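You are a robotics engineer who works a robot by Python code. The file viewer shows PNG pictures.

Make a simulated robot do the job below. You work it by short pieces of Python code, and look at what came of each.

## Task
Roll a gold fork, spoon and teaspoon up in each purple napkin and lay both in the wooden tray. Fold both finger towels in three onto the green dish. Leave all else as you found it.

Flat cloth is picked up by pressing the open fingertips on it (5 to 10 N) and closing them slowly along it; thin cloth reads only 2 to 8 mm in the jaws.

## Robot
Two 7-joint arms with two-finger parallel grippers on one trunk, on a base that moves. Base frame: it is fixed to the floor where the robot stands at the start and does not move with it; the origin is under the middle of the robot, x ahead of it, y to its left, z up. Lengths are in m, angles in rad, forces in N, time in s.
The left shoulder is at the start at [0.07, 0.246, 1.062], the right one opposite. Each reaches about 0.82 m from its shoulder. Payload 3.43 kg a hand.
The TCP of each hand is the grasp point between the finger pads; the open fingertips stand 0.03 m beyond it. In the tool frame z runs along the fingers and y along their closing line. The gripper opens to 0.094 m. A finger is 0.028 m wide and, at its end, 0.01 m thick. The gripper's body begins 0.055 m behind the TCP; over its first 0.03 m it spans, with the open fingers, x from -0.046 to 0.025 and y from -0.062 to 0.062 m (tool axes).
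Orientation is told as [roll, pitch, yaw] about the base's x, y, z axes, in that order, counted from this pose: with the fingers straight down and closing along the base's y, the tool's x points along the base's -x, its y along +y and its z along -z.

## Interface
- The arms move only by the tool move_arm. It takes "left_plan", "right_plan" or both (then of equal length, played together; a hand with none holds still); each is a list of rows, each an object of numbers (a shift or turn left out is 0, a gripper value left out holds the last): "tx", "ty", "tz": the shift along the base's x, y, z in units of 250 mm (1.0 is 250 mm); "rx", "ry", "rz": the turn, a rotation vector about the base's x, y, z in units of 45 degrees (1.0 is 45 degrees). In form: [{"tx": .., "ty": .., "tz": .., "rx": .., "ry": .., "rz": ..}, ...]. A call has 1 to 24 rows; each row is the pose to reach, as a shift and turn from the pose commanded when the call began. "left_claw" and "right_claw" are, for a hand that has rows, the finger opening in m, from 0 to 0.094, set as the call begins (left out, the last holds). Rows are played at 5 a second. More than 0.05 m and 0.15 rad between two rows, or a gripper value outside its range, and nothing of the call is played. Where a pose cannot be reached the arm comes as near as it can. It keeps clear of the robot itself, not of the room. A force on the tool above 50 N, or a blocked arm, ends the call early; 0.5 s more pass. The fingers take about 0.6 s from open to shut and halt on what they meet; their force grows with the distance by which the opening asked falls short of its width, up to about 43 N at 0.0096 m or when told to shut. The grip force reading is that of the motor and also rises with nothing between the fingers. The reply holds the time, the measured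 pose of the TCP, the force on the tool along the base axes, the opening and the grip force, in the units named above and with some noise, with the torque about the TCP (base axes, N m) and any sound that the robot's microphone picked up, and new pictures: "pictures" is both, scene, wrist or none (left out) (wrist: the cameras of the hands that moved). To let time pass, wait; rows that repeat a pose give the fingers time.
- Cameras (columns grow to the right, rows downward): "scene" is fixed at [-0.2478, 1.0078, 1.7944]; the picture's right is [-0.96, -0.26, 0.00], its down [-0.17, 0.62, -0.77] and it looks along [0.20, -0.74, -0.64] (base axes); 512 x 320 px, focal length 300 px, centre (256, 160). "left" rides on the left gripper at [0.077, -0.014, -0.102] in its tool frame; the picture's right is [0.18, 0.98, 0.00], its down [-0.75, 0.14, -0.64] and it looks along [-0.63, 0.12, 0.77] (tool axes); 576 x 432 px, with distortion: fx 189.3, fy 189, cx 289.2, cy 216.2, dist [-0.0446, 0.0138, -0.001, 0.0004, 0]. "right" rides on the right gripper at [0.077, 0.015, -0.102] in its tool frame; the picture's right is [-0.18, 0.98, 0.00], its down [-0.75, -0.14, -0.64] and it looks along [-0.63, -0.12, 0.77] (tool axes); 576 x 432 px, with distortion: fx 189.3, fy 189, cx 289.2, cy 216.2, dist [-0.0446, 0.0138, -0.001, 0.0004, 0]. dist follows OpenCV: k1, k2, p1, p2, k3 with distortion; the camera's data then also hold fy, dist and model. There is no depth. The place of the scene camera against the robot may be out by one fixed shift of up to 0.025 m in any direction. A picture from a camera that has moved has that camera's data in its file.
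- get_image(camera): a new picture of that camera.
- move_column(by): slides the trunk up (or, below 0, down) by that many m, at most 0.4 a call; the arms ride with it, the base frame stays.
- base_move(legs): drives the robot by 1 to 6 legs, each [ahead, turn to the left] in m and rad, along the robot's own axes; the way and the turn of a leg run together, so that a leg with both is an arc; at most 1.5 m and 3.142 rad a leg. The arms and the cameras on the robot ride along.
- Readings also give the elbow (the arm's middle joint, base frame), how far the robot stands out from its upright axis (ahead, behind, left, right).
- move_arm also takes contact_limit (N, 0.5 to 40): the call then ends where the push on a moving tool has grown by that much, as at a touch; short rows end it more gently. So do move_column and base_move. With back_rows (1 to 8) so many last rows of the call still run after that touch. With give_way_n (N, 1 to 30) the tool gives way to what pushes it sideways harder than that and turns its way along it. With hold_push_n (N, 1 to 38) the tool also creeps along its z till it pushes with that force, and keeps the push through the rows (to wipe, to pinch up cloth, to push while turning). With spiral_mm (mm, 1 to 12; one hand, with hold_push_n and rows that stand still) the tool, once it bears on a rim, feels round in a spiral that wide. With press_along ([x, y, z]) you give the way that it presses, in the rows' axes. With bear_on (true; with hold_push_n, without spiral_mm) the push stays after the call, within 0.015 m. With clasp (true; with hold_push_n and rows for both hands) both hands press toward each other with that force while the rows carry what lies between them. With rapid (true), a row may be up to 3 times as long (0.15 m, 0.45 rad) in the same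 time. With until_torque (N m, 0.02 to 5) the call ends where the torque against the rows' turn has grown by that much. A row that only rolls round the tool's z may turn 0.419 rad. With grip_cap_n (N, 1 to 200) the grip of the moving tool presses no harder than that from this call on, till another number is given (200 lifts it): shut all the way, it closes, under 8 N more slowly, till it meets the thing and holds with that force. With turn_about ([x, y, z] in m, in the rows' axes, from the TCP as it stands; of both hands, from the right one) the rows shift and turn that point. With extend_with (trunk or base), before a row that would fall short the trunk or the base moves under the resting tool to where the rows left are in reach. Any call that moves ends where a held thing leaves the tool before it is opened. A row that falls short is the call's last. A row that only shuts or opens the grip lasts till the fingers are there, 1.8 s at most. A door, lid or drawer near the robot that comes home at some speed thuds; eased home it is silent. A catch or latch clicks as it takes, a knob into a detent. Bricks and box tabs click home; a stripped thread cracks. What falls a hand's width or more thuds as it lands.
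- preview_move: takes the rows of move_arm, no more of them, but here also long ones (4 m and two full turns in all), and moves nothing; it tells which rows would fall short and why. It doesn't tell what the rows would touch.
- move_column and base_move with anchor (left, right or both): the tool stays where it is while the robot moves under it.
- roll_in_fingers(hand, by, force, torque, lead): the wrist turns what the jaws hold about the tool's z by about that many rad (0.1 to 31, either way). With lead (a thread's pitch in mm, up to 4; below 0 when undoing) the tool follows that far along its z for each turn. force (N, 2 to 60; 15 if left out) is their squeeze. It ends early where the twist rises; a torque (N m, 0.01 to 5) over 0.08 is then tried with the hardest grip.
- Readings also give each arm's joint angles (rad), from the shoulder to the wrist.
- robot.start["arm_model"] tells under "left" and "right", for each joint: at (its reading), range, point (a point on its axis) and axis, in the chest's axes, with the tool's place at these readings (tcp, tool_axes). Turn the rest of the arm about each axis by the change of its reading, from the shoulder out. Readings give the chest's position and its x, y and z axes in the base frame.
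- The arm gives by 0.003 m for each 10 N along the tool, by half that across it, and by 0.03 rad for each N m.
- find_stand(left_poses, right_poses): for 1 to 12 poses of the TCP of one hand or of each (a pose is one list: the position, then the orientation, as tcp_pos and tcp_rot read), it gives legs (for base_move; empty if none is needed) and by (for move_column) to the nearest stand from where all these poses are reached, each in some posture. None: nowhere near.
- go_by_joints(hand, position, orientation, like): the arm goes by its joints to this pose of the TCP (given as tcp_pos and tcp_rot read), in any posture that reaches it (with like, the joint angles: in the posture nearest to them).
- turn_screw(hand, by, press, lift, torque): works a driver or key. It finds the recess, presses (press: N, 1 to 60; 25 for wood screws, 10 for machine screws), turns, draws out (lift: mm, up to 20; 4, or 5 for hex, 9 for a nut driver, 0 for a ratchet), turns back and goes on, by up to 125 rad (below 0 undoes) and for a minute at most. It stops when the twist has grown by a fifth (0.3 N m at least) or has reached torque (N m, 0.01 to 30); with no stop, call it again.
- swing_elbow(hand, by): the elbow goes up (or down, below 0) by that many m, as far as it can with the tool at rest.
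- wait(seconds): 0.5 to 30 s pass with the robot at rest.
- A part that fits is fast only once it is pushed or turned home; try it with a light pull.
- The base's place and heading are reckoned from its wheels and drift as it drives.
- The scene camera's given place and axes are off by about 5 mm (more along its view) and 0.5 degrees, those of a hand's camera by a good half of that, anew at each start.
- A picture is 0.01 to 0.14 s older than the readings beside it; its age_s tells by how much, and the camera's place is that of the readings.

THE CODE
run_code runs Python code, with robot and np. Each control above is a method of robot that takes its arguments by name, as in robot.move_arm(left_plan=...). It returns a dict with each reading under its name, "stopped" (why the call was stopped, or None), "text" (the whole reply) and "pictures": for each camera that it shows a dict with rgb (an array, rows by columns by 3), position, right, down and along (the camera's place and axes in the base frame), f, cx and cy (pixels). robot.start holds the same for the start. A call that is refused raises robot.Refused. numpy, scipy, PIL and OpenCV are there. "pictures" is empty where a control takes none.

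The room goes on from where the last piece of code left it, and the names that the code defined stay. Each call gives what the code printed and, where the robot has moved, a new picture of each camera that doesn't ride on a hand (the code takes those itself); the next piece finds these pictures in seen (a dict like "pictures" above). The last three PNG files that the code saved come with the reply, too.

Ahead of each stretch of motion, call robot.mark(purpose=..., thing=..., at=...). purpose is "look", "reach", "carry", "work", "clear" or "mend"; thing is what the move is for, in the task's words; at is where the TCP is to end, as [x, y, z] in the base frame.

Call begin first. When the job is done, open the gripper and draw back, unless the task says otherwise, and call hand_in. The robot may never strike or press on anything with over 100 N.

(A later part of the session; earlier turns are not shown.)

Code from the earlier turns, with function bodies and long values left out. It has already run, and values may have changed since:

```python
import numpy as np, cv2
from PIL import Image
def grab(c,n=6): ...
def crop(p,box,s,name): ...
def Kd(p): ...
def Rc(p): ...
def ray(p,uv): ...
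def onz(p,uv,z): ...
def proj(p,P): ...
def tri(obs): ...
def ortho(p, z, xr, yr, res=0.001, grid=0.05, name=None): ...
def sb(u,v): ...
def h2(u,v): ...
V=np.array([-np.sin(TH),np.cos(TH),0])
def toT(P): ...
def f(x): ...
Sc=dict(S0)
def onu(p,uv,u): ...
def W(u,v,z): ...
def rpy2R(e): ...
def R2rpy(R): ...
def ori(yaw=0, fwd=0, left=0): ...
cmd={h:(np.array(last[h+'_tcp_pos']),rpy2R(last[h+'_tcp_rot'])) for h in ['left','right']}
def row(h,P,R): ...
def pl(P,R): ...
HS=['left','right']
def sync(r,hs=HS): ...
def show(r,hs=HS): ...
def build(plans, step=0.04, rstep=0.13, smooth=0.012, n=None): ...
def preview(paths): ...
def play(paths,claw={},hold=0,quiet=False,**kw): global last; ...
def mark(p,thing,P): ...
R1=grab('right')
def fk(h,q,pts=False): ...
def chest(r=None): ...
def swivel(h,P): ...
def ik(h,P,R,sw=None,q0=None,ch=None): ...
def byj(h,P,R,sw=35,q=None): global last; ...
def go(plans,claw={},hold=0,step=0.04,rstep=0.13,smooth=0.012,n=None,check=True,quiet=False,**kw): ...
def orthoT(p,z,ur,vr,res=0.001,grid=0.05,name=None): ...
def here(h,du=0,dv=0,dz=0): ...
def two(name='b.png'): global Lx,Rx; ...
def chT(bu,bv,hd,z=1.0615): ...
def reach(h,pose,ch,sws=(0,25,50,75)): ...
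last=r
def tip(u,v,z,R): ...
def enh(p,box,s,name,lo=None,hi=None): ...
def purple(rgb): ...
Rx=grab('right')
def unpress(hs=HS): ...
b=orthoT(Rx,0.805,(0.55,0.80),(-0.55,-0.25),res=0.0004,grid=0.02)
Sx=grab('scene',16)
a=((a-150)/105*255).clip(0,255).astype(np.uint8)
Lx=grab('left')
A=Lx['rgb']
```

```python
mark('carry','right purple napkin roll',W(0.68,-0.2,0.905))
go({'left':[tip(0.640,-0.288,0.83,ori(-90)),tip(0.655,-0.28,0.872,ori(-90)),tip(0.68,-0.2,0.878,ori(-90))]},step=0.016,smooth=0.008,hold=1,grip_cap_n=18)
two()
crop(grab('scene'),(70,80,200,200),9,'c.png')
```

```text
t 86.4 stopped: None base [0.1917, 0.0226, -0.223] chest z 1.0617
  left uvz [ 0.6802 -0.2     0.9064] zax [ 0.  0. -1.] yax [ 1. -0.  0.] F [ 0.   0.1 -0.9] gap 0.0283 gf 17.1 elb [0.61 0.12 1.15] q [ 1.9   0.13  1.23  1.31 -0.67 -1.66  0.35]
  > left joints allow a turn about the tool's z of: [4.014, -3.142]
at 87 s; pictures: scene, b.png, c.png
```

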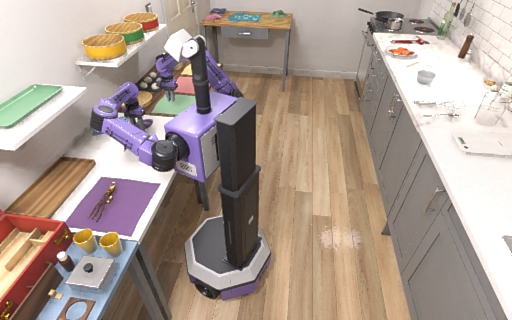

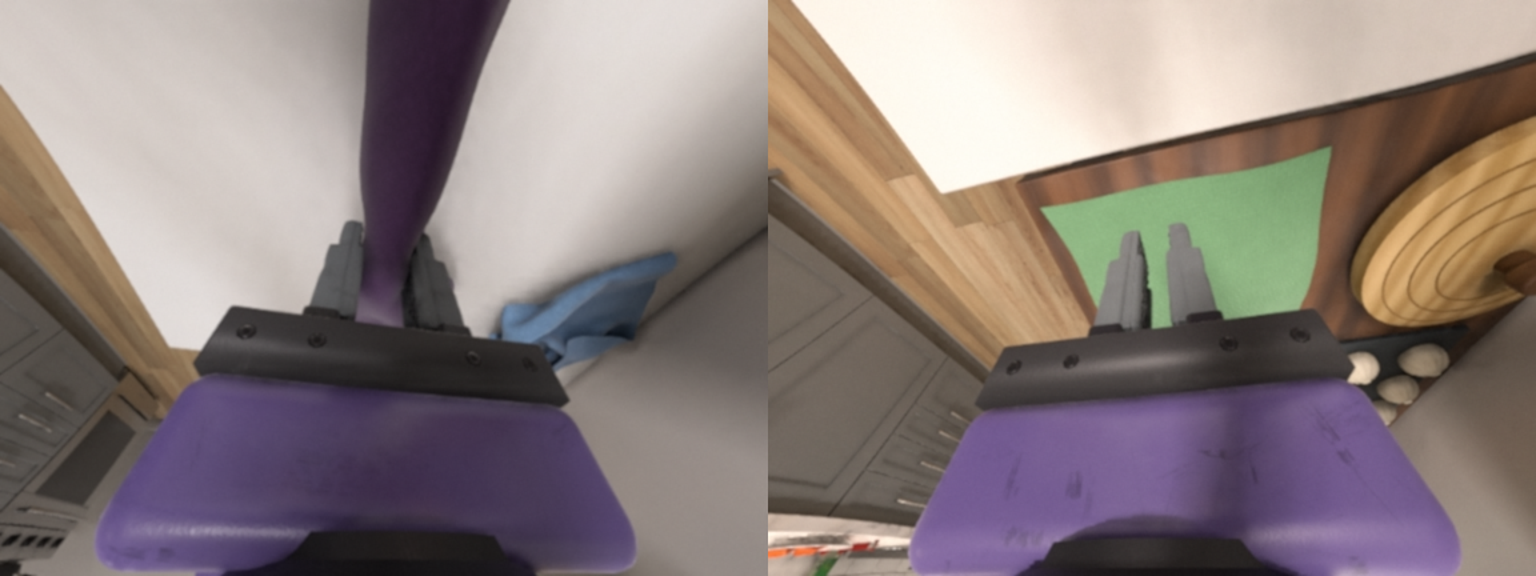

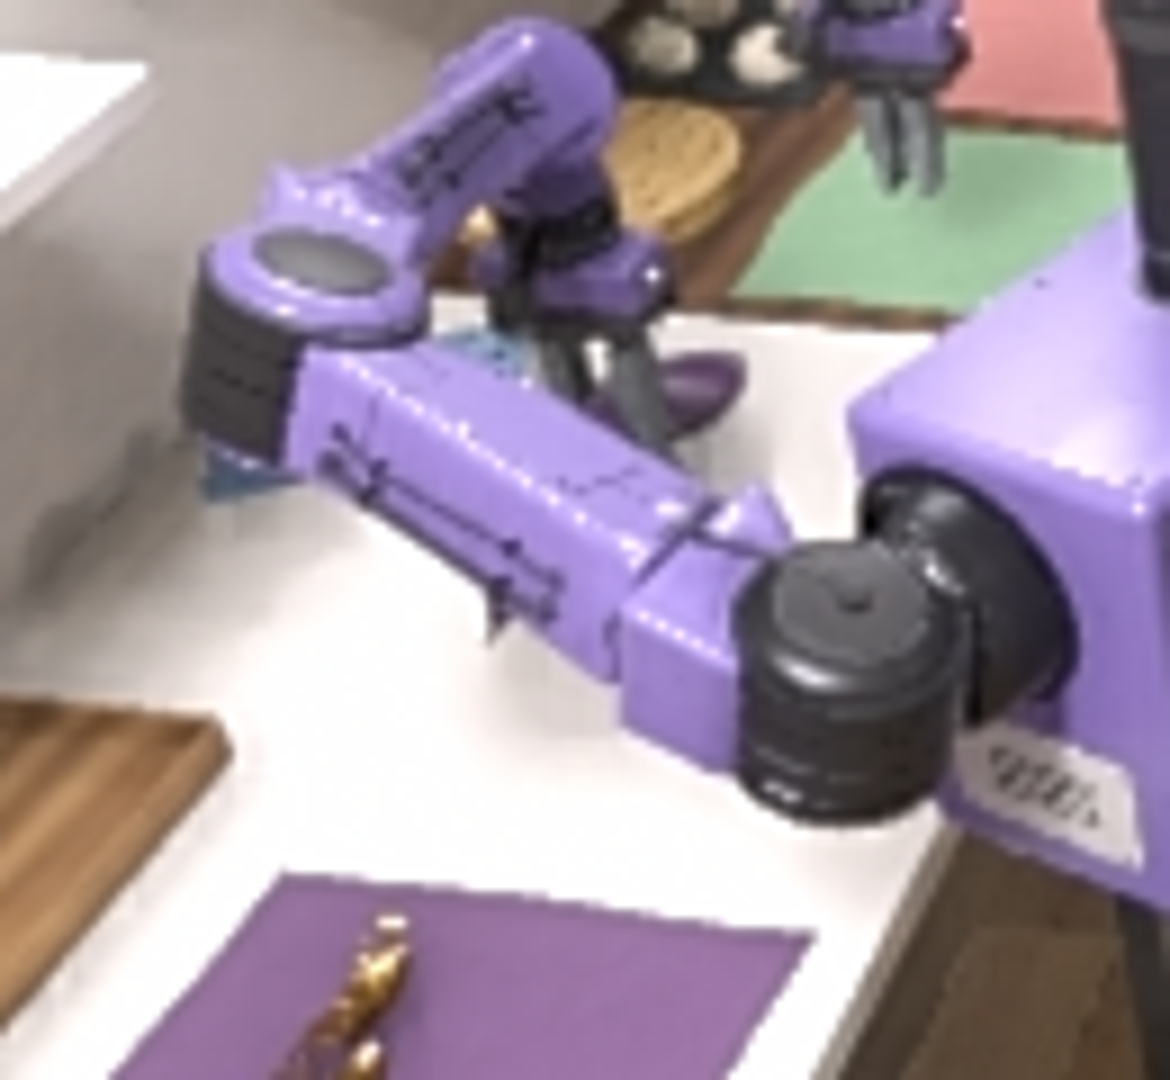

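```python
print('tail corner',toT(onu(Sc,(124,150.6),0.70)))
BOX={'shelf':([0.745,-0.075,1.155],[1.02,0.40,1.205]),'wall':([1.015,-2,0],[1.2,3,3]),'redbox':([0.655,0.42,0.78],[0.93,0.85,0.925]),'lid':([0.90,0.42,0.9],[1.02,0.85,1.2]),'cups':([0.43,0.42,0.78],[0.61,0.52,0.905])}
def bodypts(h,q,ch=None):
    c,C=ch or chest();t,Rt,pp=fk(h,q,True);t=C@t+c;Rt=C@Rt;pp=(C@pp.T).T+c
    S=[]
    for a in np.linspace(0,1,5): S.append((pp[1]*(1-a)+pp[3]*a,0.055,'upper'))
    S.append((pp[3],0.068,'elbow'))
    for a in np.linspace(0,1,10): S.append((pp[3]*(1-a)+pp[5]*a,0.047,'fore'))
    S.append((pp[5],0.052,'wrist'))
    for x,y,z,rr,n in [(0,0,-0.14,0.045,'wr2'),(0.085,0,-0.11,0.028,'cam'),(-0.012,0.048,-0.085,0.034,'body'),(-0.012,-0.048,-0.085,0.034,'body')]: S.append((t+Rt@np.array([x,y,z]),rr,n))
    return S
def clear(h,q,ch=None,boxes=None):
    res={}
    for bn,(lo,hi) in (boxes or BOX).items():
        best=(9,'')
        for p,rr,n in bodypts(h,q,ch):
            p=toT(p);d=np.linalg.norm(np.maximum(0,np.maximum(np.array(lo)-p,p-np.array(hi))))-rr
            best=min(best,(round(float(d),3),n))
        if best[0]<0.06: res[bn]=best
    return res
def cursw(h): return swivel(h,fk(h,last[h+'_joint angles'],True)[2])
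print(cursw('left'))
wps=[tip(0.72,0.0,0.878,ori(-90,3)),tip(0.76,0.206,0.878,ori(-90,10)),tip(0.82,0.206,0.872,ori(-90,16)),tip(0.88,0.206,0.852,ori(-90,20)),tip(0.92,0.206,0.83,ori(-90,20)),tip(0.955,0.206,0.812,ori(-90,20))]
for sw in [20,45,65]:
    print('sw',sw)
    for w in wps:
        q,e,pp,s=ik('left',*w,sw=sw);print('  ',toT(w[0]),round(e,3),toT(pp[3]).round(2),clear('left',q))
print(preview(build({'left':wps})))
```

```text
tail corner [ 0.7    -0.0616  0.8352]
64.97514757025984
sw 20
   [0.7184 0.     0.908 ] 0.0 [0.52 0.2  1.29] {'shelf': (0.016, 'wrist')}
   [0.7548 0.206  0.9075] 0.0 [0.48 0.29 1.31] {'shelf': (0.013, 'wrist')}
   [0.8117 0.206  0.9008] 0.0 [0.51 0.29 1.29] {'shelf': (0.002, 'fore')}
   [0.8697 0.206  0.8802] 0.0 [0.54 0.28 1.26] {'shelf': (-0.006, 'fore')}
   [0.9097 0.206  0.8582] 0.0 [0.57 0.27 1.22] {'shelf': (-0.006, 'fore'), 'wall': (0.055, 'body')}
   [0.9447 0.206  0.8402] 0.0 [0.6  0.26 1.19] {'shelf': (0.0, 'fore'), 'wall': (0.02, 'body')}
sw 45
   [0.7184 0.     0.908 ] 0.0 [0.56 0.27 1.24] {'shelf': (0.016, 'wrist')}
   [0.7548 0.206  0.9075] 0.0 [0.48 0.38 1.25] {'shelf': (0.013, 'wrist')}
   [0.8117 0.206  0.9008] 0.0 [0.51 0.37 1.23] {'shelf': (0.009, 'fore')}
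   [0.8697 0.206  0.8802] 0.0 [0.54 0.36 1.21] {'shelf': (0.007, 'fore')}
   [0.9097 0.206  0.8582] 0.0 [0.57 0.34 1.18] {'shelf': (0.011, 'fore'), 'wall': (0.055, 'body')}
   [0.9447 0.206  0.8402] 0.0 [0.59 0.32 1.15] {'shelf': (0.019, 'fore'), 'wall': (0.02, 'body')}
sw 65
   [0.7184 0.     0.908 ] 0.0 [0.59 0.31 1.17] {'shelf': (0.016, 'wrist')}
   [0.7548 0.206  0.9075] 0.0 [0.49 0.43 1.18] {'shelf': (0.013, 'wrist')}
   [0.8117 0.206  0.9008] 0.0 [0.51 0.42 1.17] {'shelf': (0.016, 'fore')}
   [0.8697 0.206  0.8802] 0.0 [0.54 0.4  1.15] {'shelf': (0.025, 'fore')}
   [0.9097 0.206  0.8582] 0.0 [0.57 0.37 1.13] {'shelf': (0.034, 'fore'), 'wall': (0.055, 'body')}
   [0.9447 0.206  0.8402] 0.0 [0.59 0.35 1.11] {'shelf': (0.043, 'fore'), 'wall': (0.02, 'body')}
every row is in reach
at 87 s; pictures: scene
```

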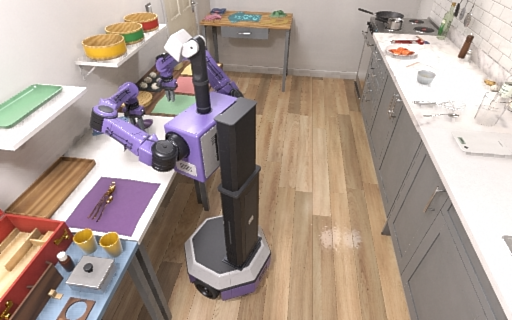

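```python
mark('carry','right purple napkin roll',W(0.76,0.206,0.905))
go({'left':[tip(0.72,0.0,0.876,ori(-90,4)),tip(0.755,0.18,0.874,ori(-90,12)),tip(0.775,0.206,0.872,ori(-90,14))]},step=0.03,smooth=0.02,hold=1,grip_cap_n=18)
print(cursw('left'),clear('left',last['left_joint angles']))
Lx=grab('left');Image.fromarray(Lx['rgb']).resize((1152,864),Image.BICUBIC).save('b.png')
orthoT(Lx,0.82,(0.6,1.05),(-0.05,0.45),res=0.0005,grid=0.02,name='a.png')
crop(grab('scene'),(0,120,160,250),8,'c.png')
```

```text
t 88.7 stopped: stopped in row 7 (left hand): the held thing left the tool; the commanded pose is now the measured one base [0.1917, 0.0226, -0.223] chest z 1.0616
  left uvz [ 0.7142 -0.0232  0.9051] zax [ 0.06  0.   -1.  ] yax [ 1.   -0.    0.06] F [-0.1  0.   0.6] gap 0.0 gf 0.0 elb [0.6  0.29 1.15] q [ 2.02  0.71  1.14  1.82 -0.85 -1.63  0.28]
  > left joints allow a turn about the tool's z of: [4.014, -3.84]
  > stopped in row 7 (left hand): the held thing left the tool; the commanded pose is now the measured one
70.04214479095822 {'shelf': (0.022, 'wrist')}
at 89 s; pictures: scene, b.png, a.png, c.png
```

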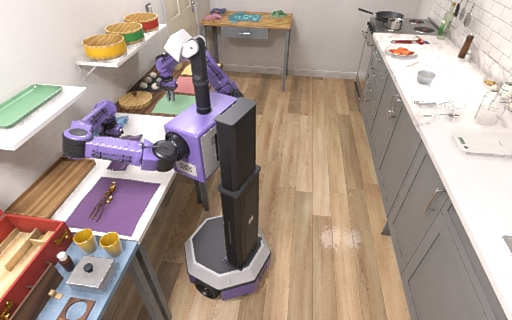

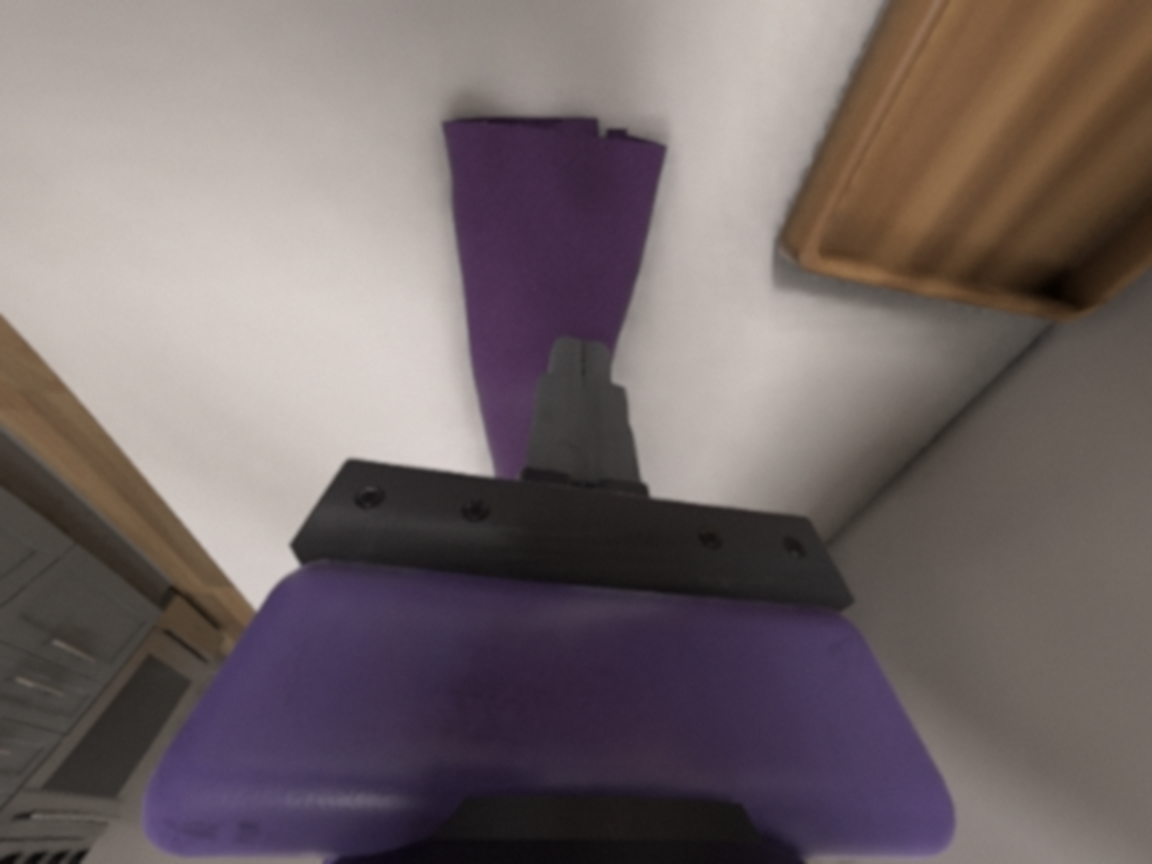

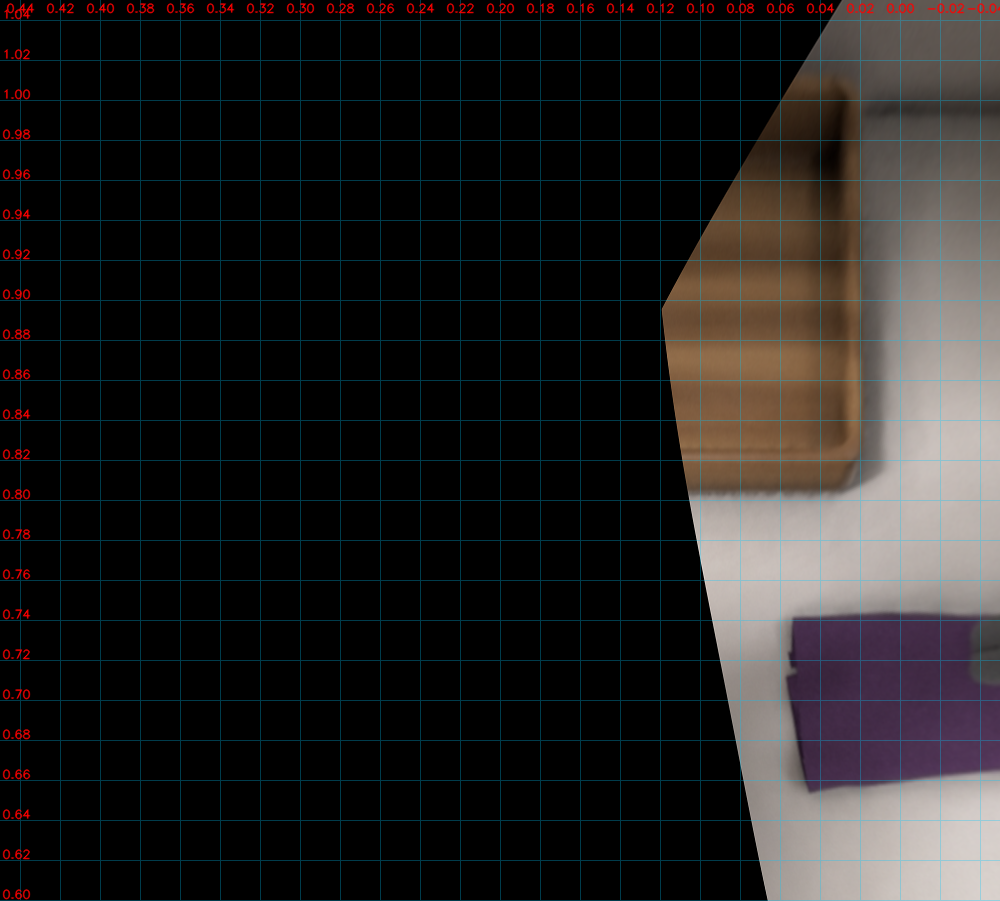

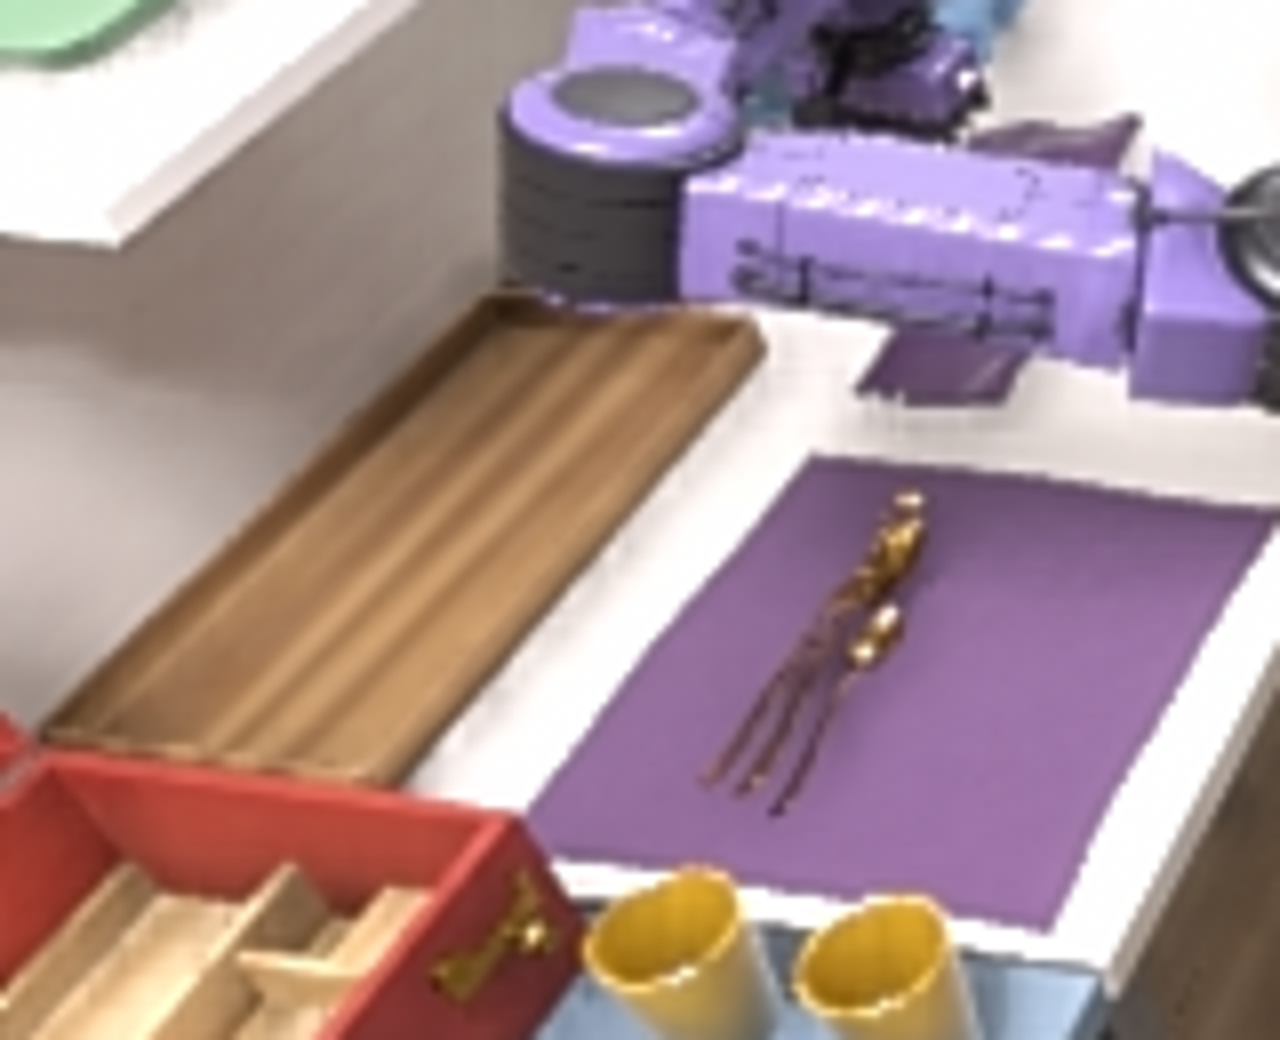

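```python
Ld=Lx
mark('mend','right purple napkin roll',W(0.68,-0.13,0.92))
go({'left':[(W(0.675,-0.14,0.925),ori(-90))]},claw={'left':0.094},grip_cap_n=200)
Lx=grab('left',16);Image.fromarray(Lx['rgb']).resize((1152,864),Image.BICUBIC).save('b.png')
a=orthoT(Lx,0.805,(0.58,0.80),(-0.30,0.10),res=0.0003,grid=0.02)
b=orthoT(Ld,0.805,(0.58,0.80),(-0.30,0.10),res=0.0003,grid=0.02)
g=lambda a:(255*(a/255.)**0.6).astype(np.uint8)
Image.fromarray(g(np.vstack([a,b]))).save('a.png')
crop(grab('scene'),(80,100,180,190),12,'c.png')
```

```text
t 90.4 stopped: None base [0.1917, 0.0226, -0.223] chest z 1.0612
  left uvz [ 0.6748 -0.1395  0.925 ] zax [ 0.  0. -1.] yax [ 1. -0.  0.] F [0.1 0.8 0.4] gap 0.0934 gf 0.0 elb [0.61 0.19 1.17] q [ 1.99  0.34  1.21  1.56 -0.67 -1.65  0.39]
  > left joints allow a turn about the tool's z of: [4.189, -3.316]
at 90 s; pictures: scene, b.png, a.png, c.png
```

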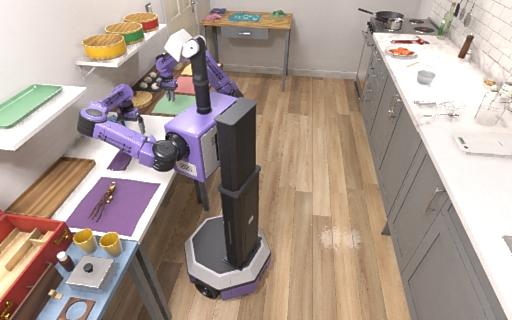

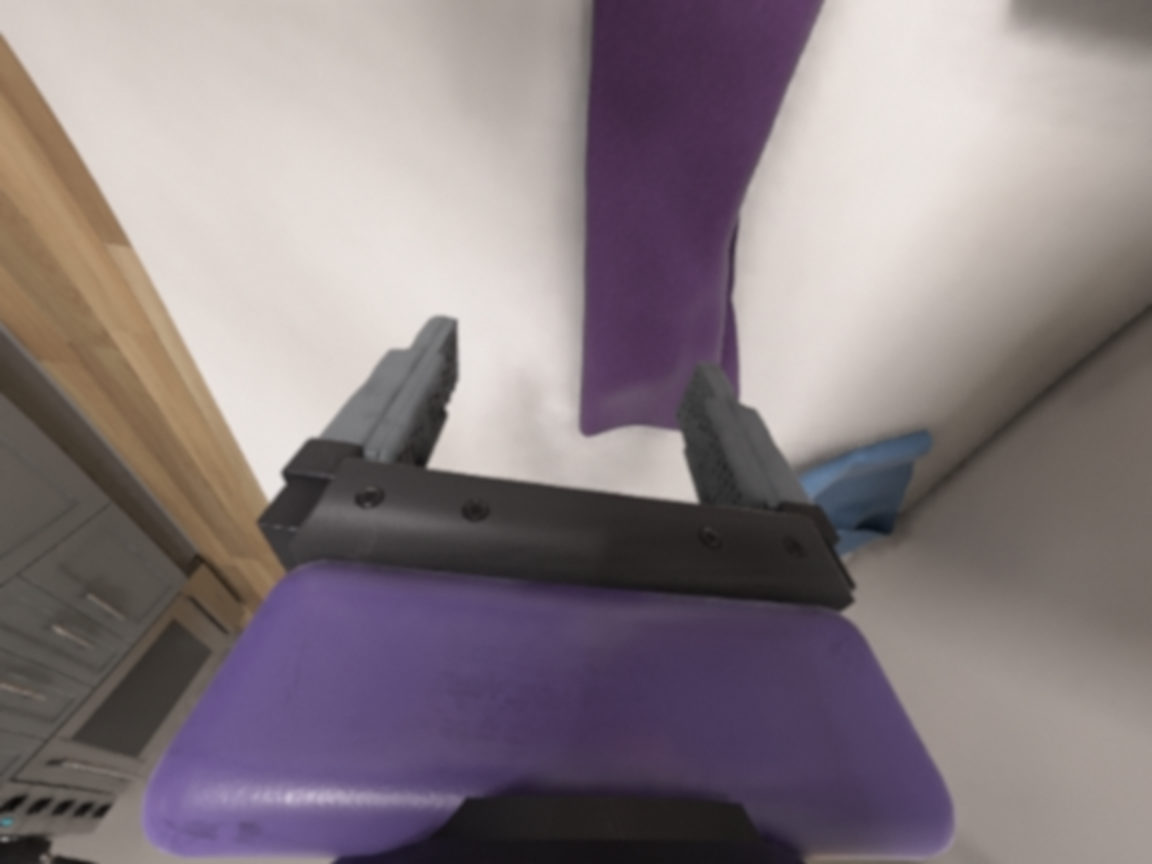

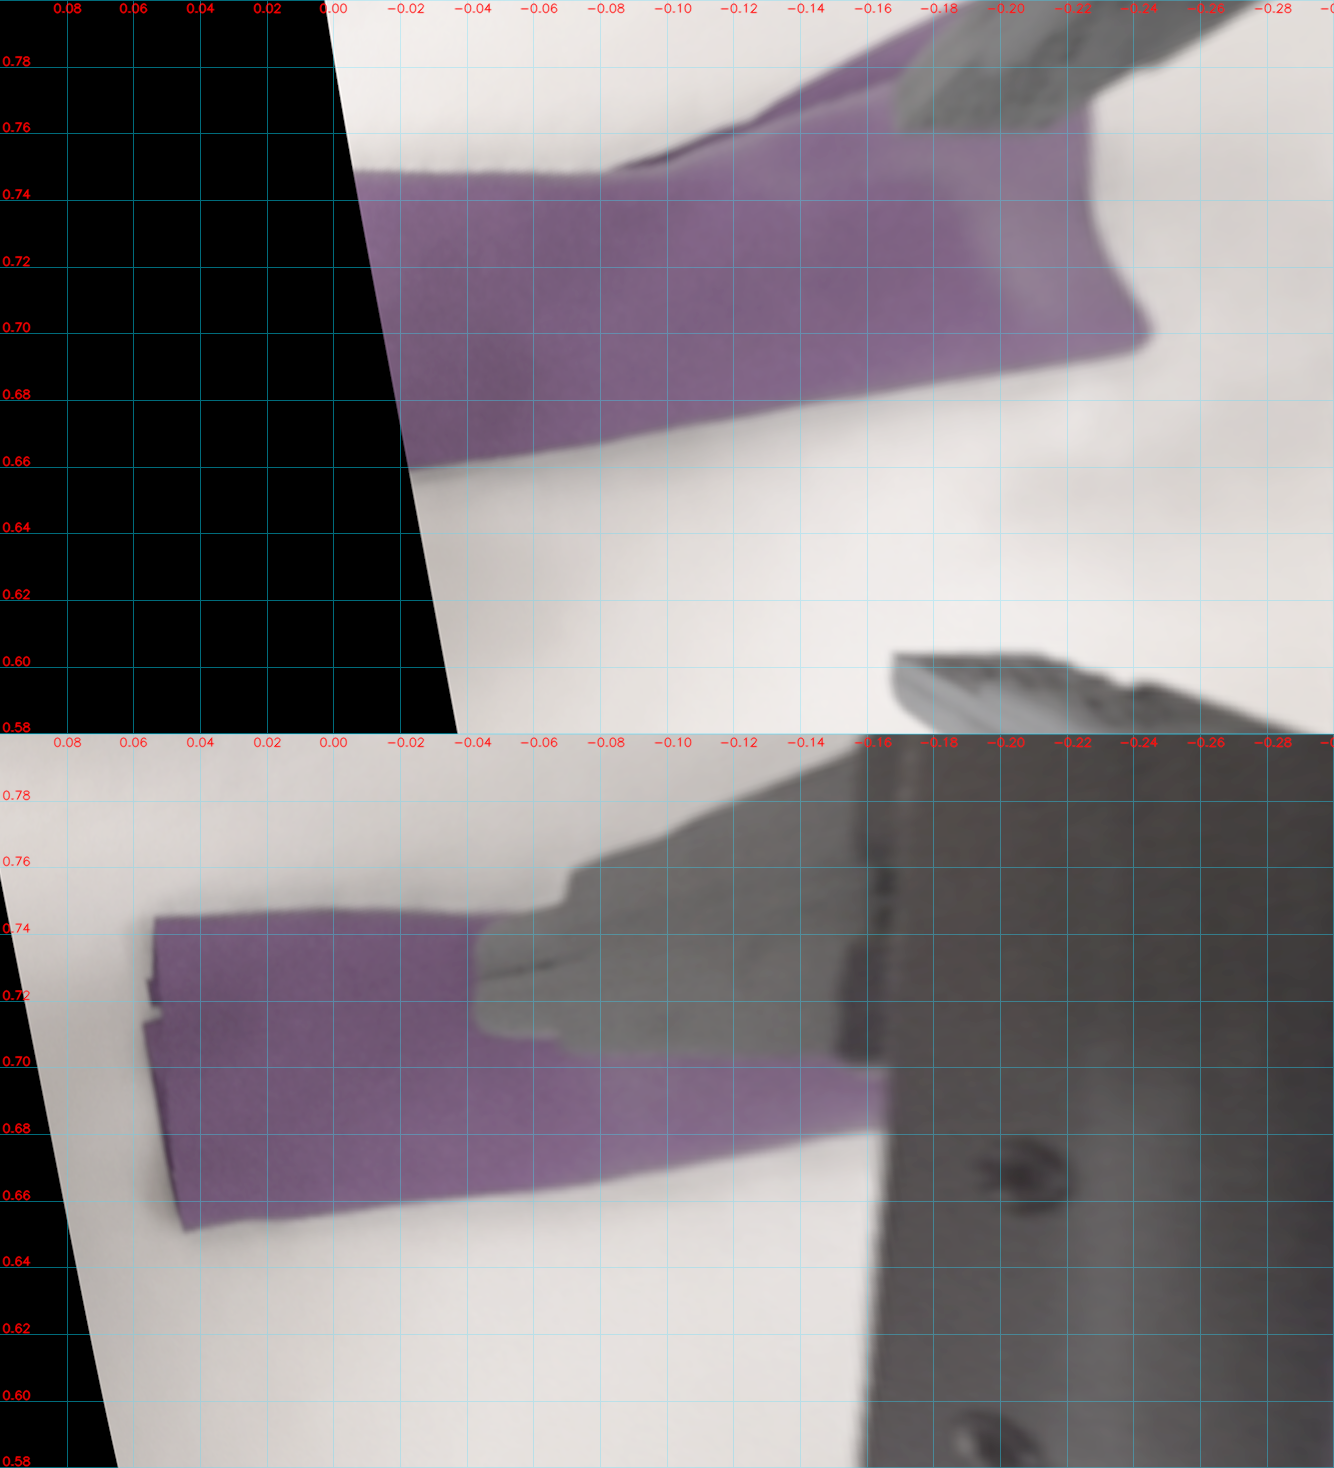

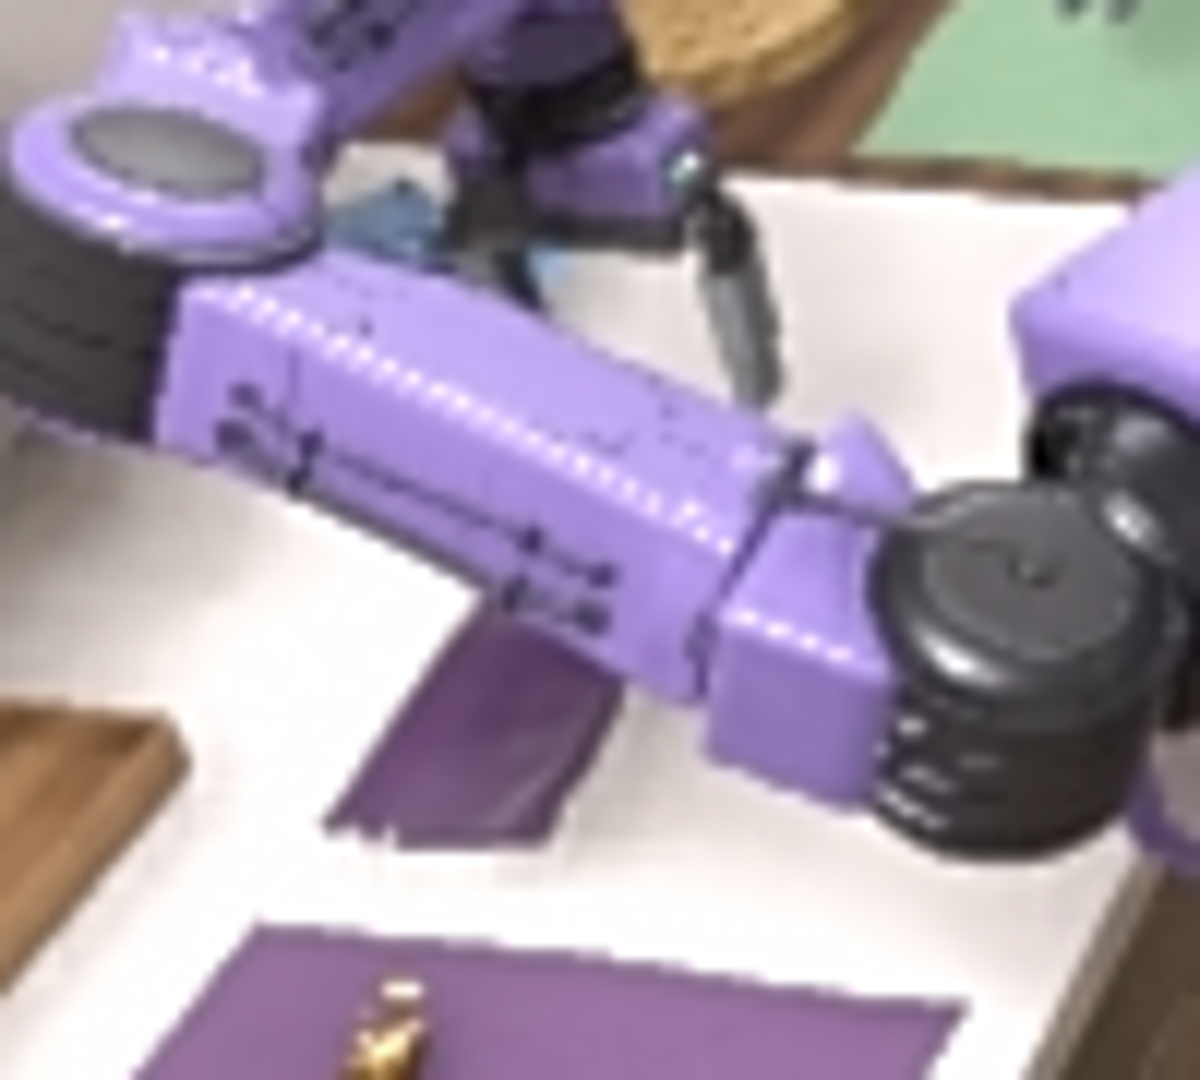

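```python
mark('mend','right purple napkin roll',W(0.694,-0.053,0.833))
Rg=ori(-81.2)
go({'left':[tip(0.693,-0.056,0.85,Rg),tip(0.694,-0.053,0.82,Rg),tip(0.694,-0.053,0.8032,Rg)]},claw={'left':0.076},step=0.025,smooth=0.006,hold=1)
Lx=grab('left');A=Lx['rgb']
r=play({'left':[cmd['left']]},claw={'left':0.042},quiet=True)
r=play({'left':[cmd['left']]},claw={'left':0.0},hold=2)
Lx=grab('left')
Image.fromarray(np.hstack([A,Lx['rgb']])).resize((1536,576),Image.BICUBIC).save('a.png')
```

```text
t 92.2 stopped: None base [0.1917, 0.0226, -0.223] chest z 1.0621
  left uvz [ 0.694  -0.0529  0.8335] zax [-0. -0. -1.] yax [ 0.99  0.15 -0.  ] F [0.4 0.6 1.1] gap 0.0756 gf 0.1 elb [0.62 0.26 1.13] q [ 1.89  0.59  1.08  1.78 -0.94 -1.46  0.42]
  > left joints allow a turn about the tool's z of: [3.665, -3.665]
t 94.3 stopped: None base [0.1917, 0.0226, -0.223] chest z 1.0622
  left uvz [ 0.6939 -0.0531  0.8348] zax [ 0. -0. -1.] yax [0.99 0.15 0.  ] F [-0.9  0.8  4.5] gap 0.0077 gf 37.9 elb [0.62 0.26 1.13] q [ 1.9   0.59  1.08  1.78 -0.94 -1.45  0.42]
  > left joints allow a turn about the tool's z of: [3.665, -3.665]
at 95 s; pictures: scene, a.png
```

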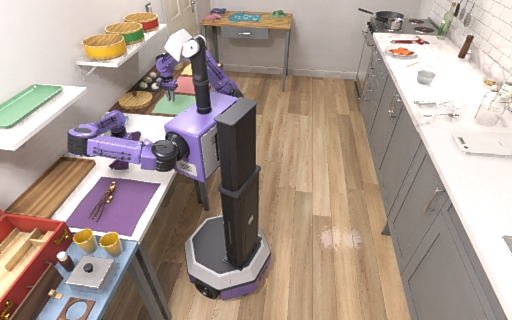

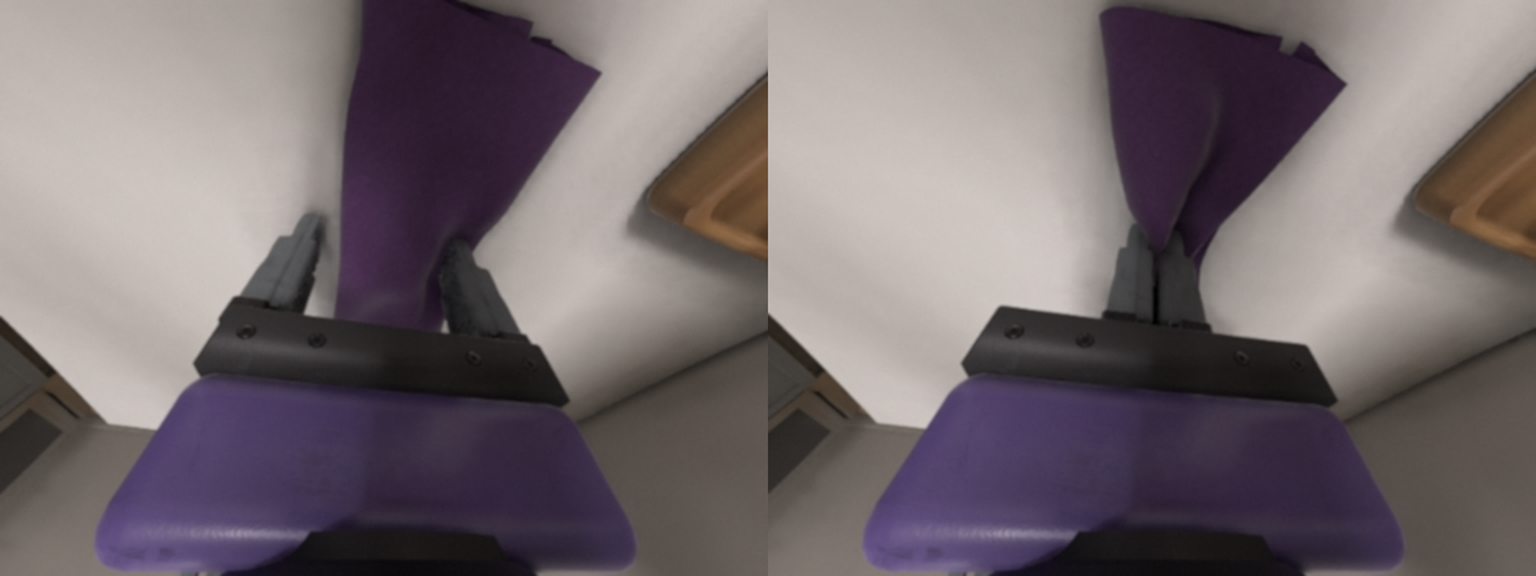

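```python
mark('carry','right purple napkin roll',W(0.715,-0.045,0.865))
go({'left':[tip(0.70,-0.052,0.82,Rg),tip(0.715,-0.045,0.838,ori(-84))]},step=0.01,smooth=0.004,hold=3)
Lx=grab('left');Image.fromarray(Lx['rgb']).resize((1152,864),Image.BICUBIC).save('b.png')
crop(grab('scene'),(80,100,180,190),12,'c.png')
```

```text
t 96.5 stopped: None base [0.1917, 0.0226, -0.223] chest z 1.0622
  left uvz [ 0.7155 -0.0451  0.8683] zax [-0.  0. -1.] yax [ 0.99  0.1  -0.  ] F [ 0.1 -0.  -1.8] gap 0.0073 gf 38.1 elb [0.61 0.26 1.14] q [ 1.95  0.61  1.1   1.72 -0.84 -1.54  0.32]
  > left joints allow a turn about the tool's z of: [4.014, -3.665]
at 102 s; pictures: scene, b.png, c.png
```

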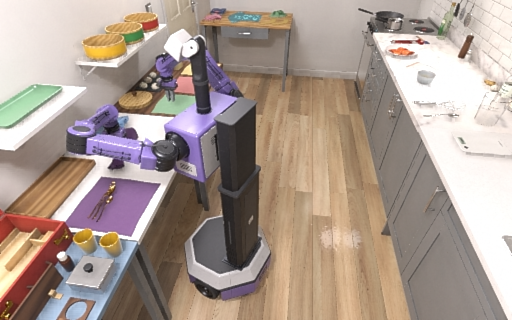

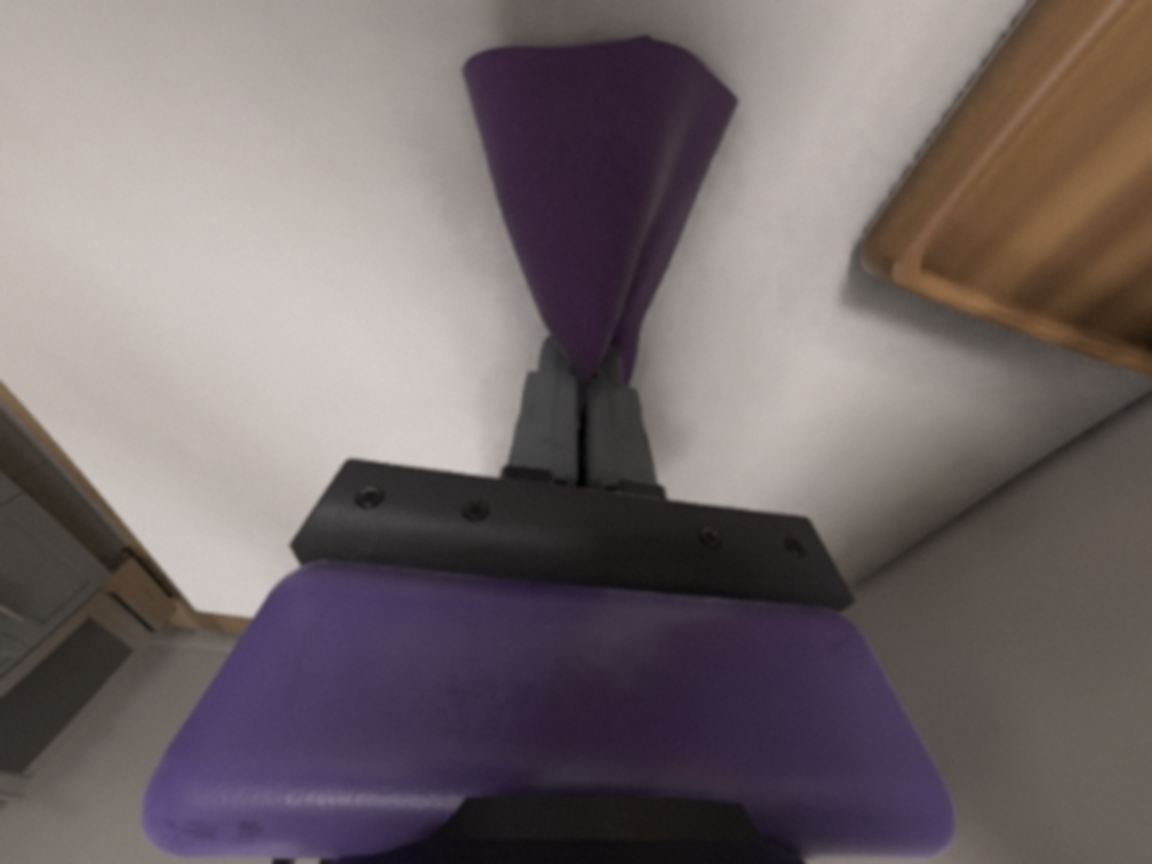

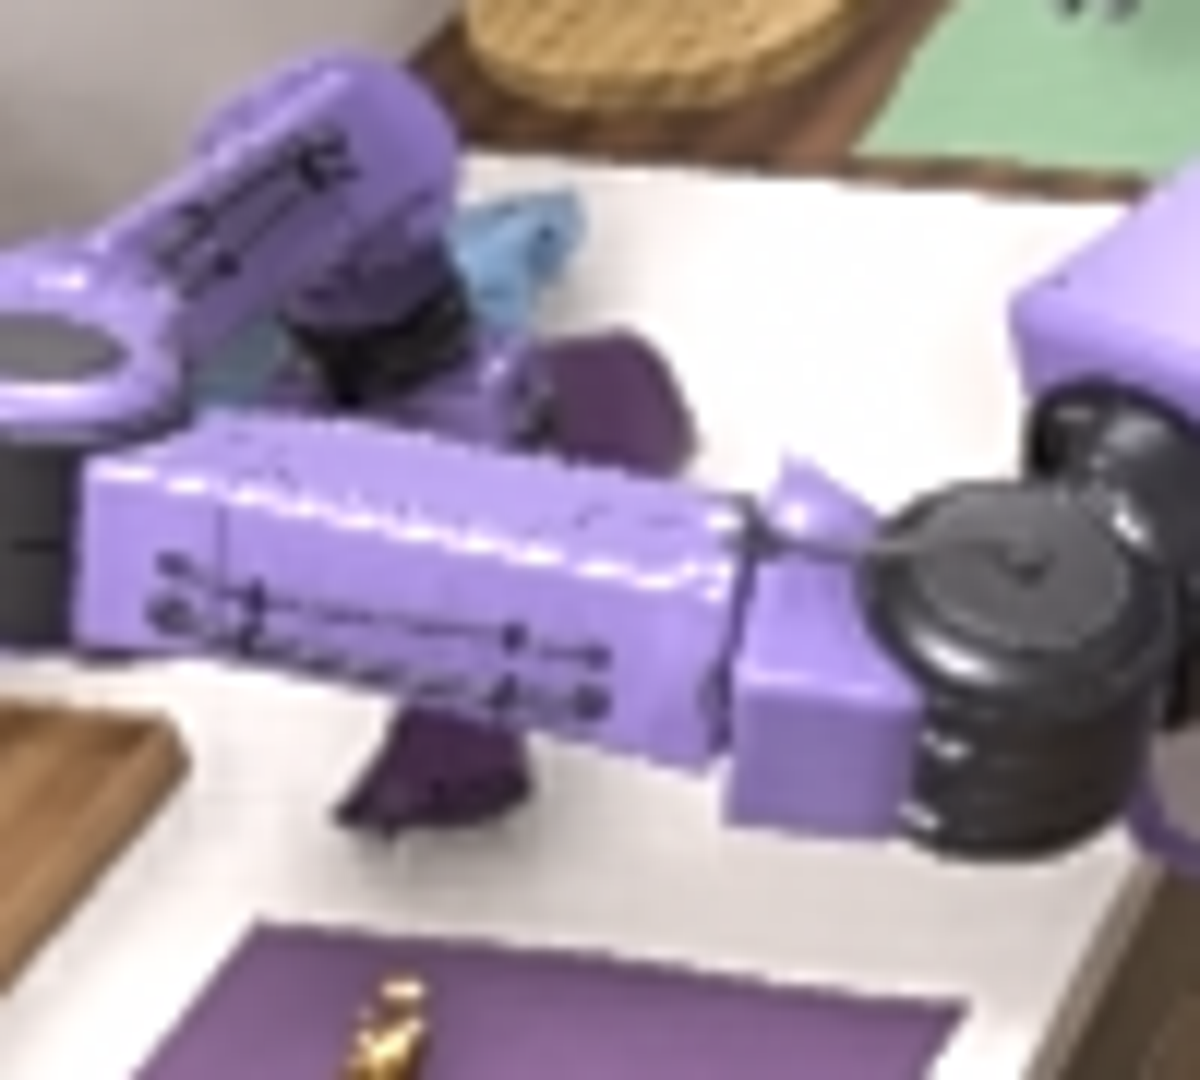

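```python
mark('look','right purple napkin roll',W(0.63,-0.37,0.93))
go({'right':[(W(0.62,-0.45,0.94),ori(0,0,10)),(W(0.63,-0.37,0.93),ori(75,0,30))]},claw={'right':0.094},rstep=0.145)
Rx=grab('right',4);Image.fromarray(Rx['rgb']).resize((1152,864),Image.BICUBIC).save('b.png')
```

```text
t 107.1 stopped: None base [0.1917, 0.0226, -0.223] chest z 1.0622
  right uvz [ 0.6303 -0.3705  0.9305] zax [ 0.    0.5  -0.87] yax [-0.97  0.23  0.13] F [-0.7 -1.3 -0.4] gap 0.0941 gf 0.1 elb [ 0.31 -0.47  1.2 ] q [ 2.27  0.64  0.61  1.48  0.02 -1.42 -1.  ]
  > right joints allow a turn about the tool's z of: [4.538, -2.443]
at 107 s; pictures: scene, b.png
```

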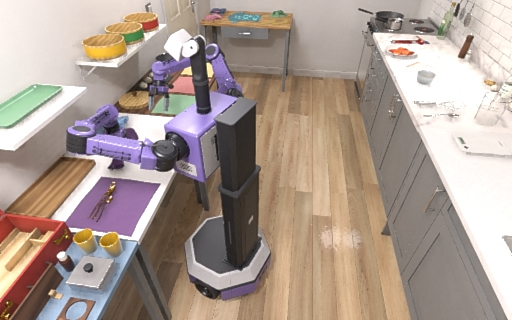

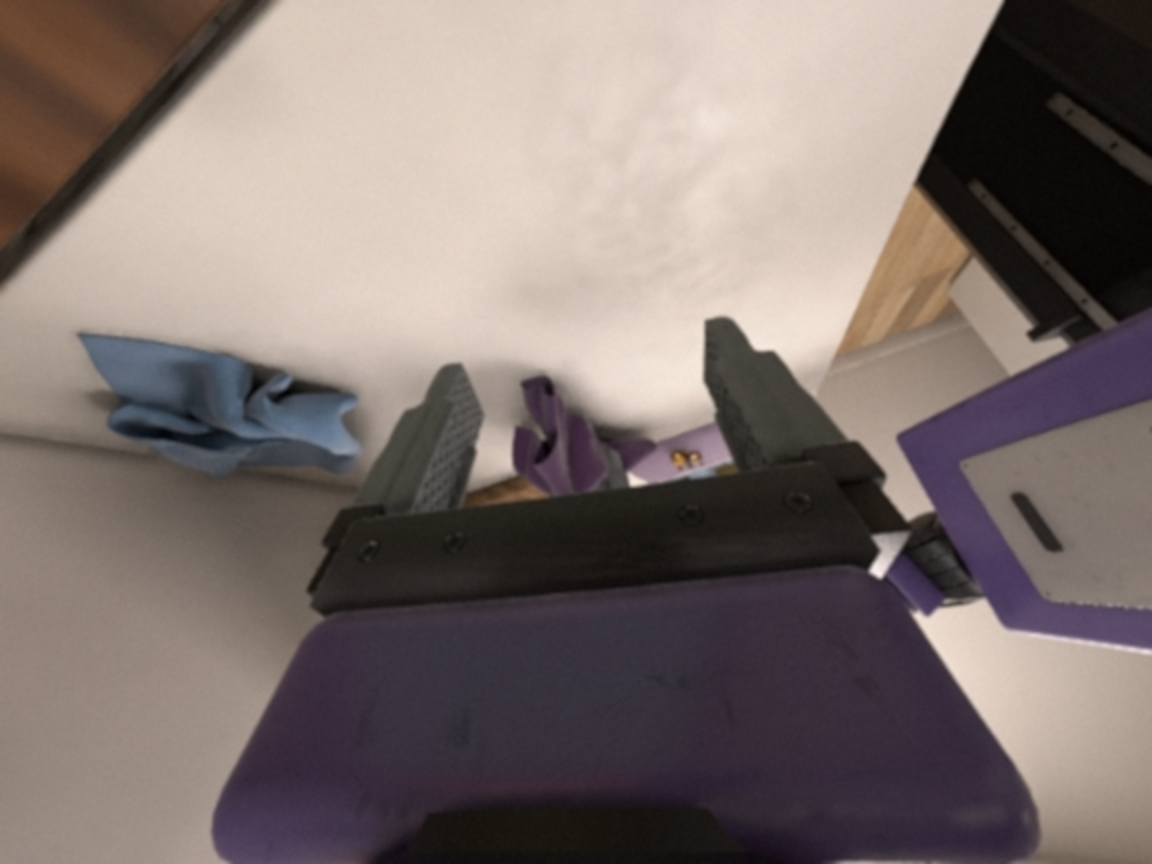

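```python
Rx=grab('right',8)
a=Rx['rgb'][175:260,240:345].astype(float);a=(255*((a-20).clip(0)/200).clip(0,1)**0.7).astype(np.uint8)
Image.fromarray(a).resize((1260,1020),Image.BICUBIC).save('a.png')
def onv(p,uv,v):
    o,d=ray(p,uv); return o+d*(v-o@V)/(d@V)
for q in [(270,189),(262,191),(258,215),(257,235),(278,245),(302,232),(283,205)]: print(q,toT(onv(Rx,q,-0.225)))
r=robot.wait(seconds=0.5);last=r;show(r)
```

```text
(270, 189) [ 0.6991 -0.225   0.815 ]
(262, 191) [ 0.7144 -0.225   0.8124]
(258, 215) [ 0.7296 -0.225   0.8527]
(257, 235) [ 0.7374 -0.225   0.8857]
(278, 245) [ 0.7049 -0.225   0.9122]
(302, 232) [ 0.6637 -0.225   0.9047]
(283, 205) [ 0.6829 -0.225   0.8523]
t 107.6 stopped: None base [0.1917, 0.0226, -0.223] chest z 1.0622
  left uvz [ 0.7154 -0.0452  0.8681] zax [-0.  0. -1.] yax [ 0.99  0.1  -0.  ] F [ 0.4 -0.  -1.7] gap 0.0073 gf 37.3 elb [0.61 0.26 1.14] q [ 1.95  0.61  1.1   1.72 -0.84 -1.54  0.32]
  right uvz [ 0.6302 -0.3704  0.9305] zax [ 0.    0.5  -0.87] yax [-0.97  0.23  0.13] F [-0.7 -0.9 -0.5] gap 0.0941 gf 0.0 elb [ 0.31 -0.47  1.2 ] q [ 2.27  0.64  0.61  1.48  0.02 -1.42 -1.  ]
at 108 s; pictures: scene, a.png
```

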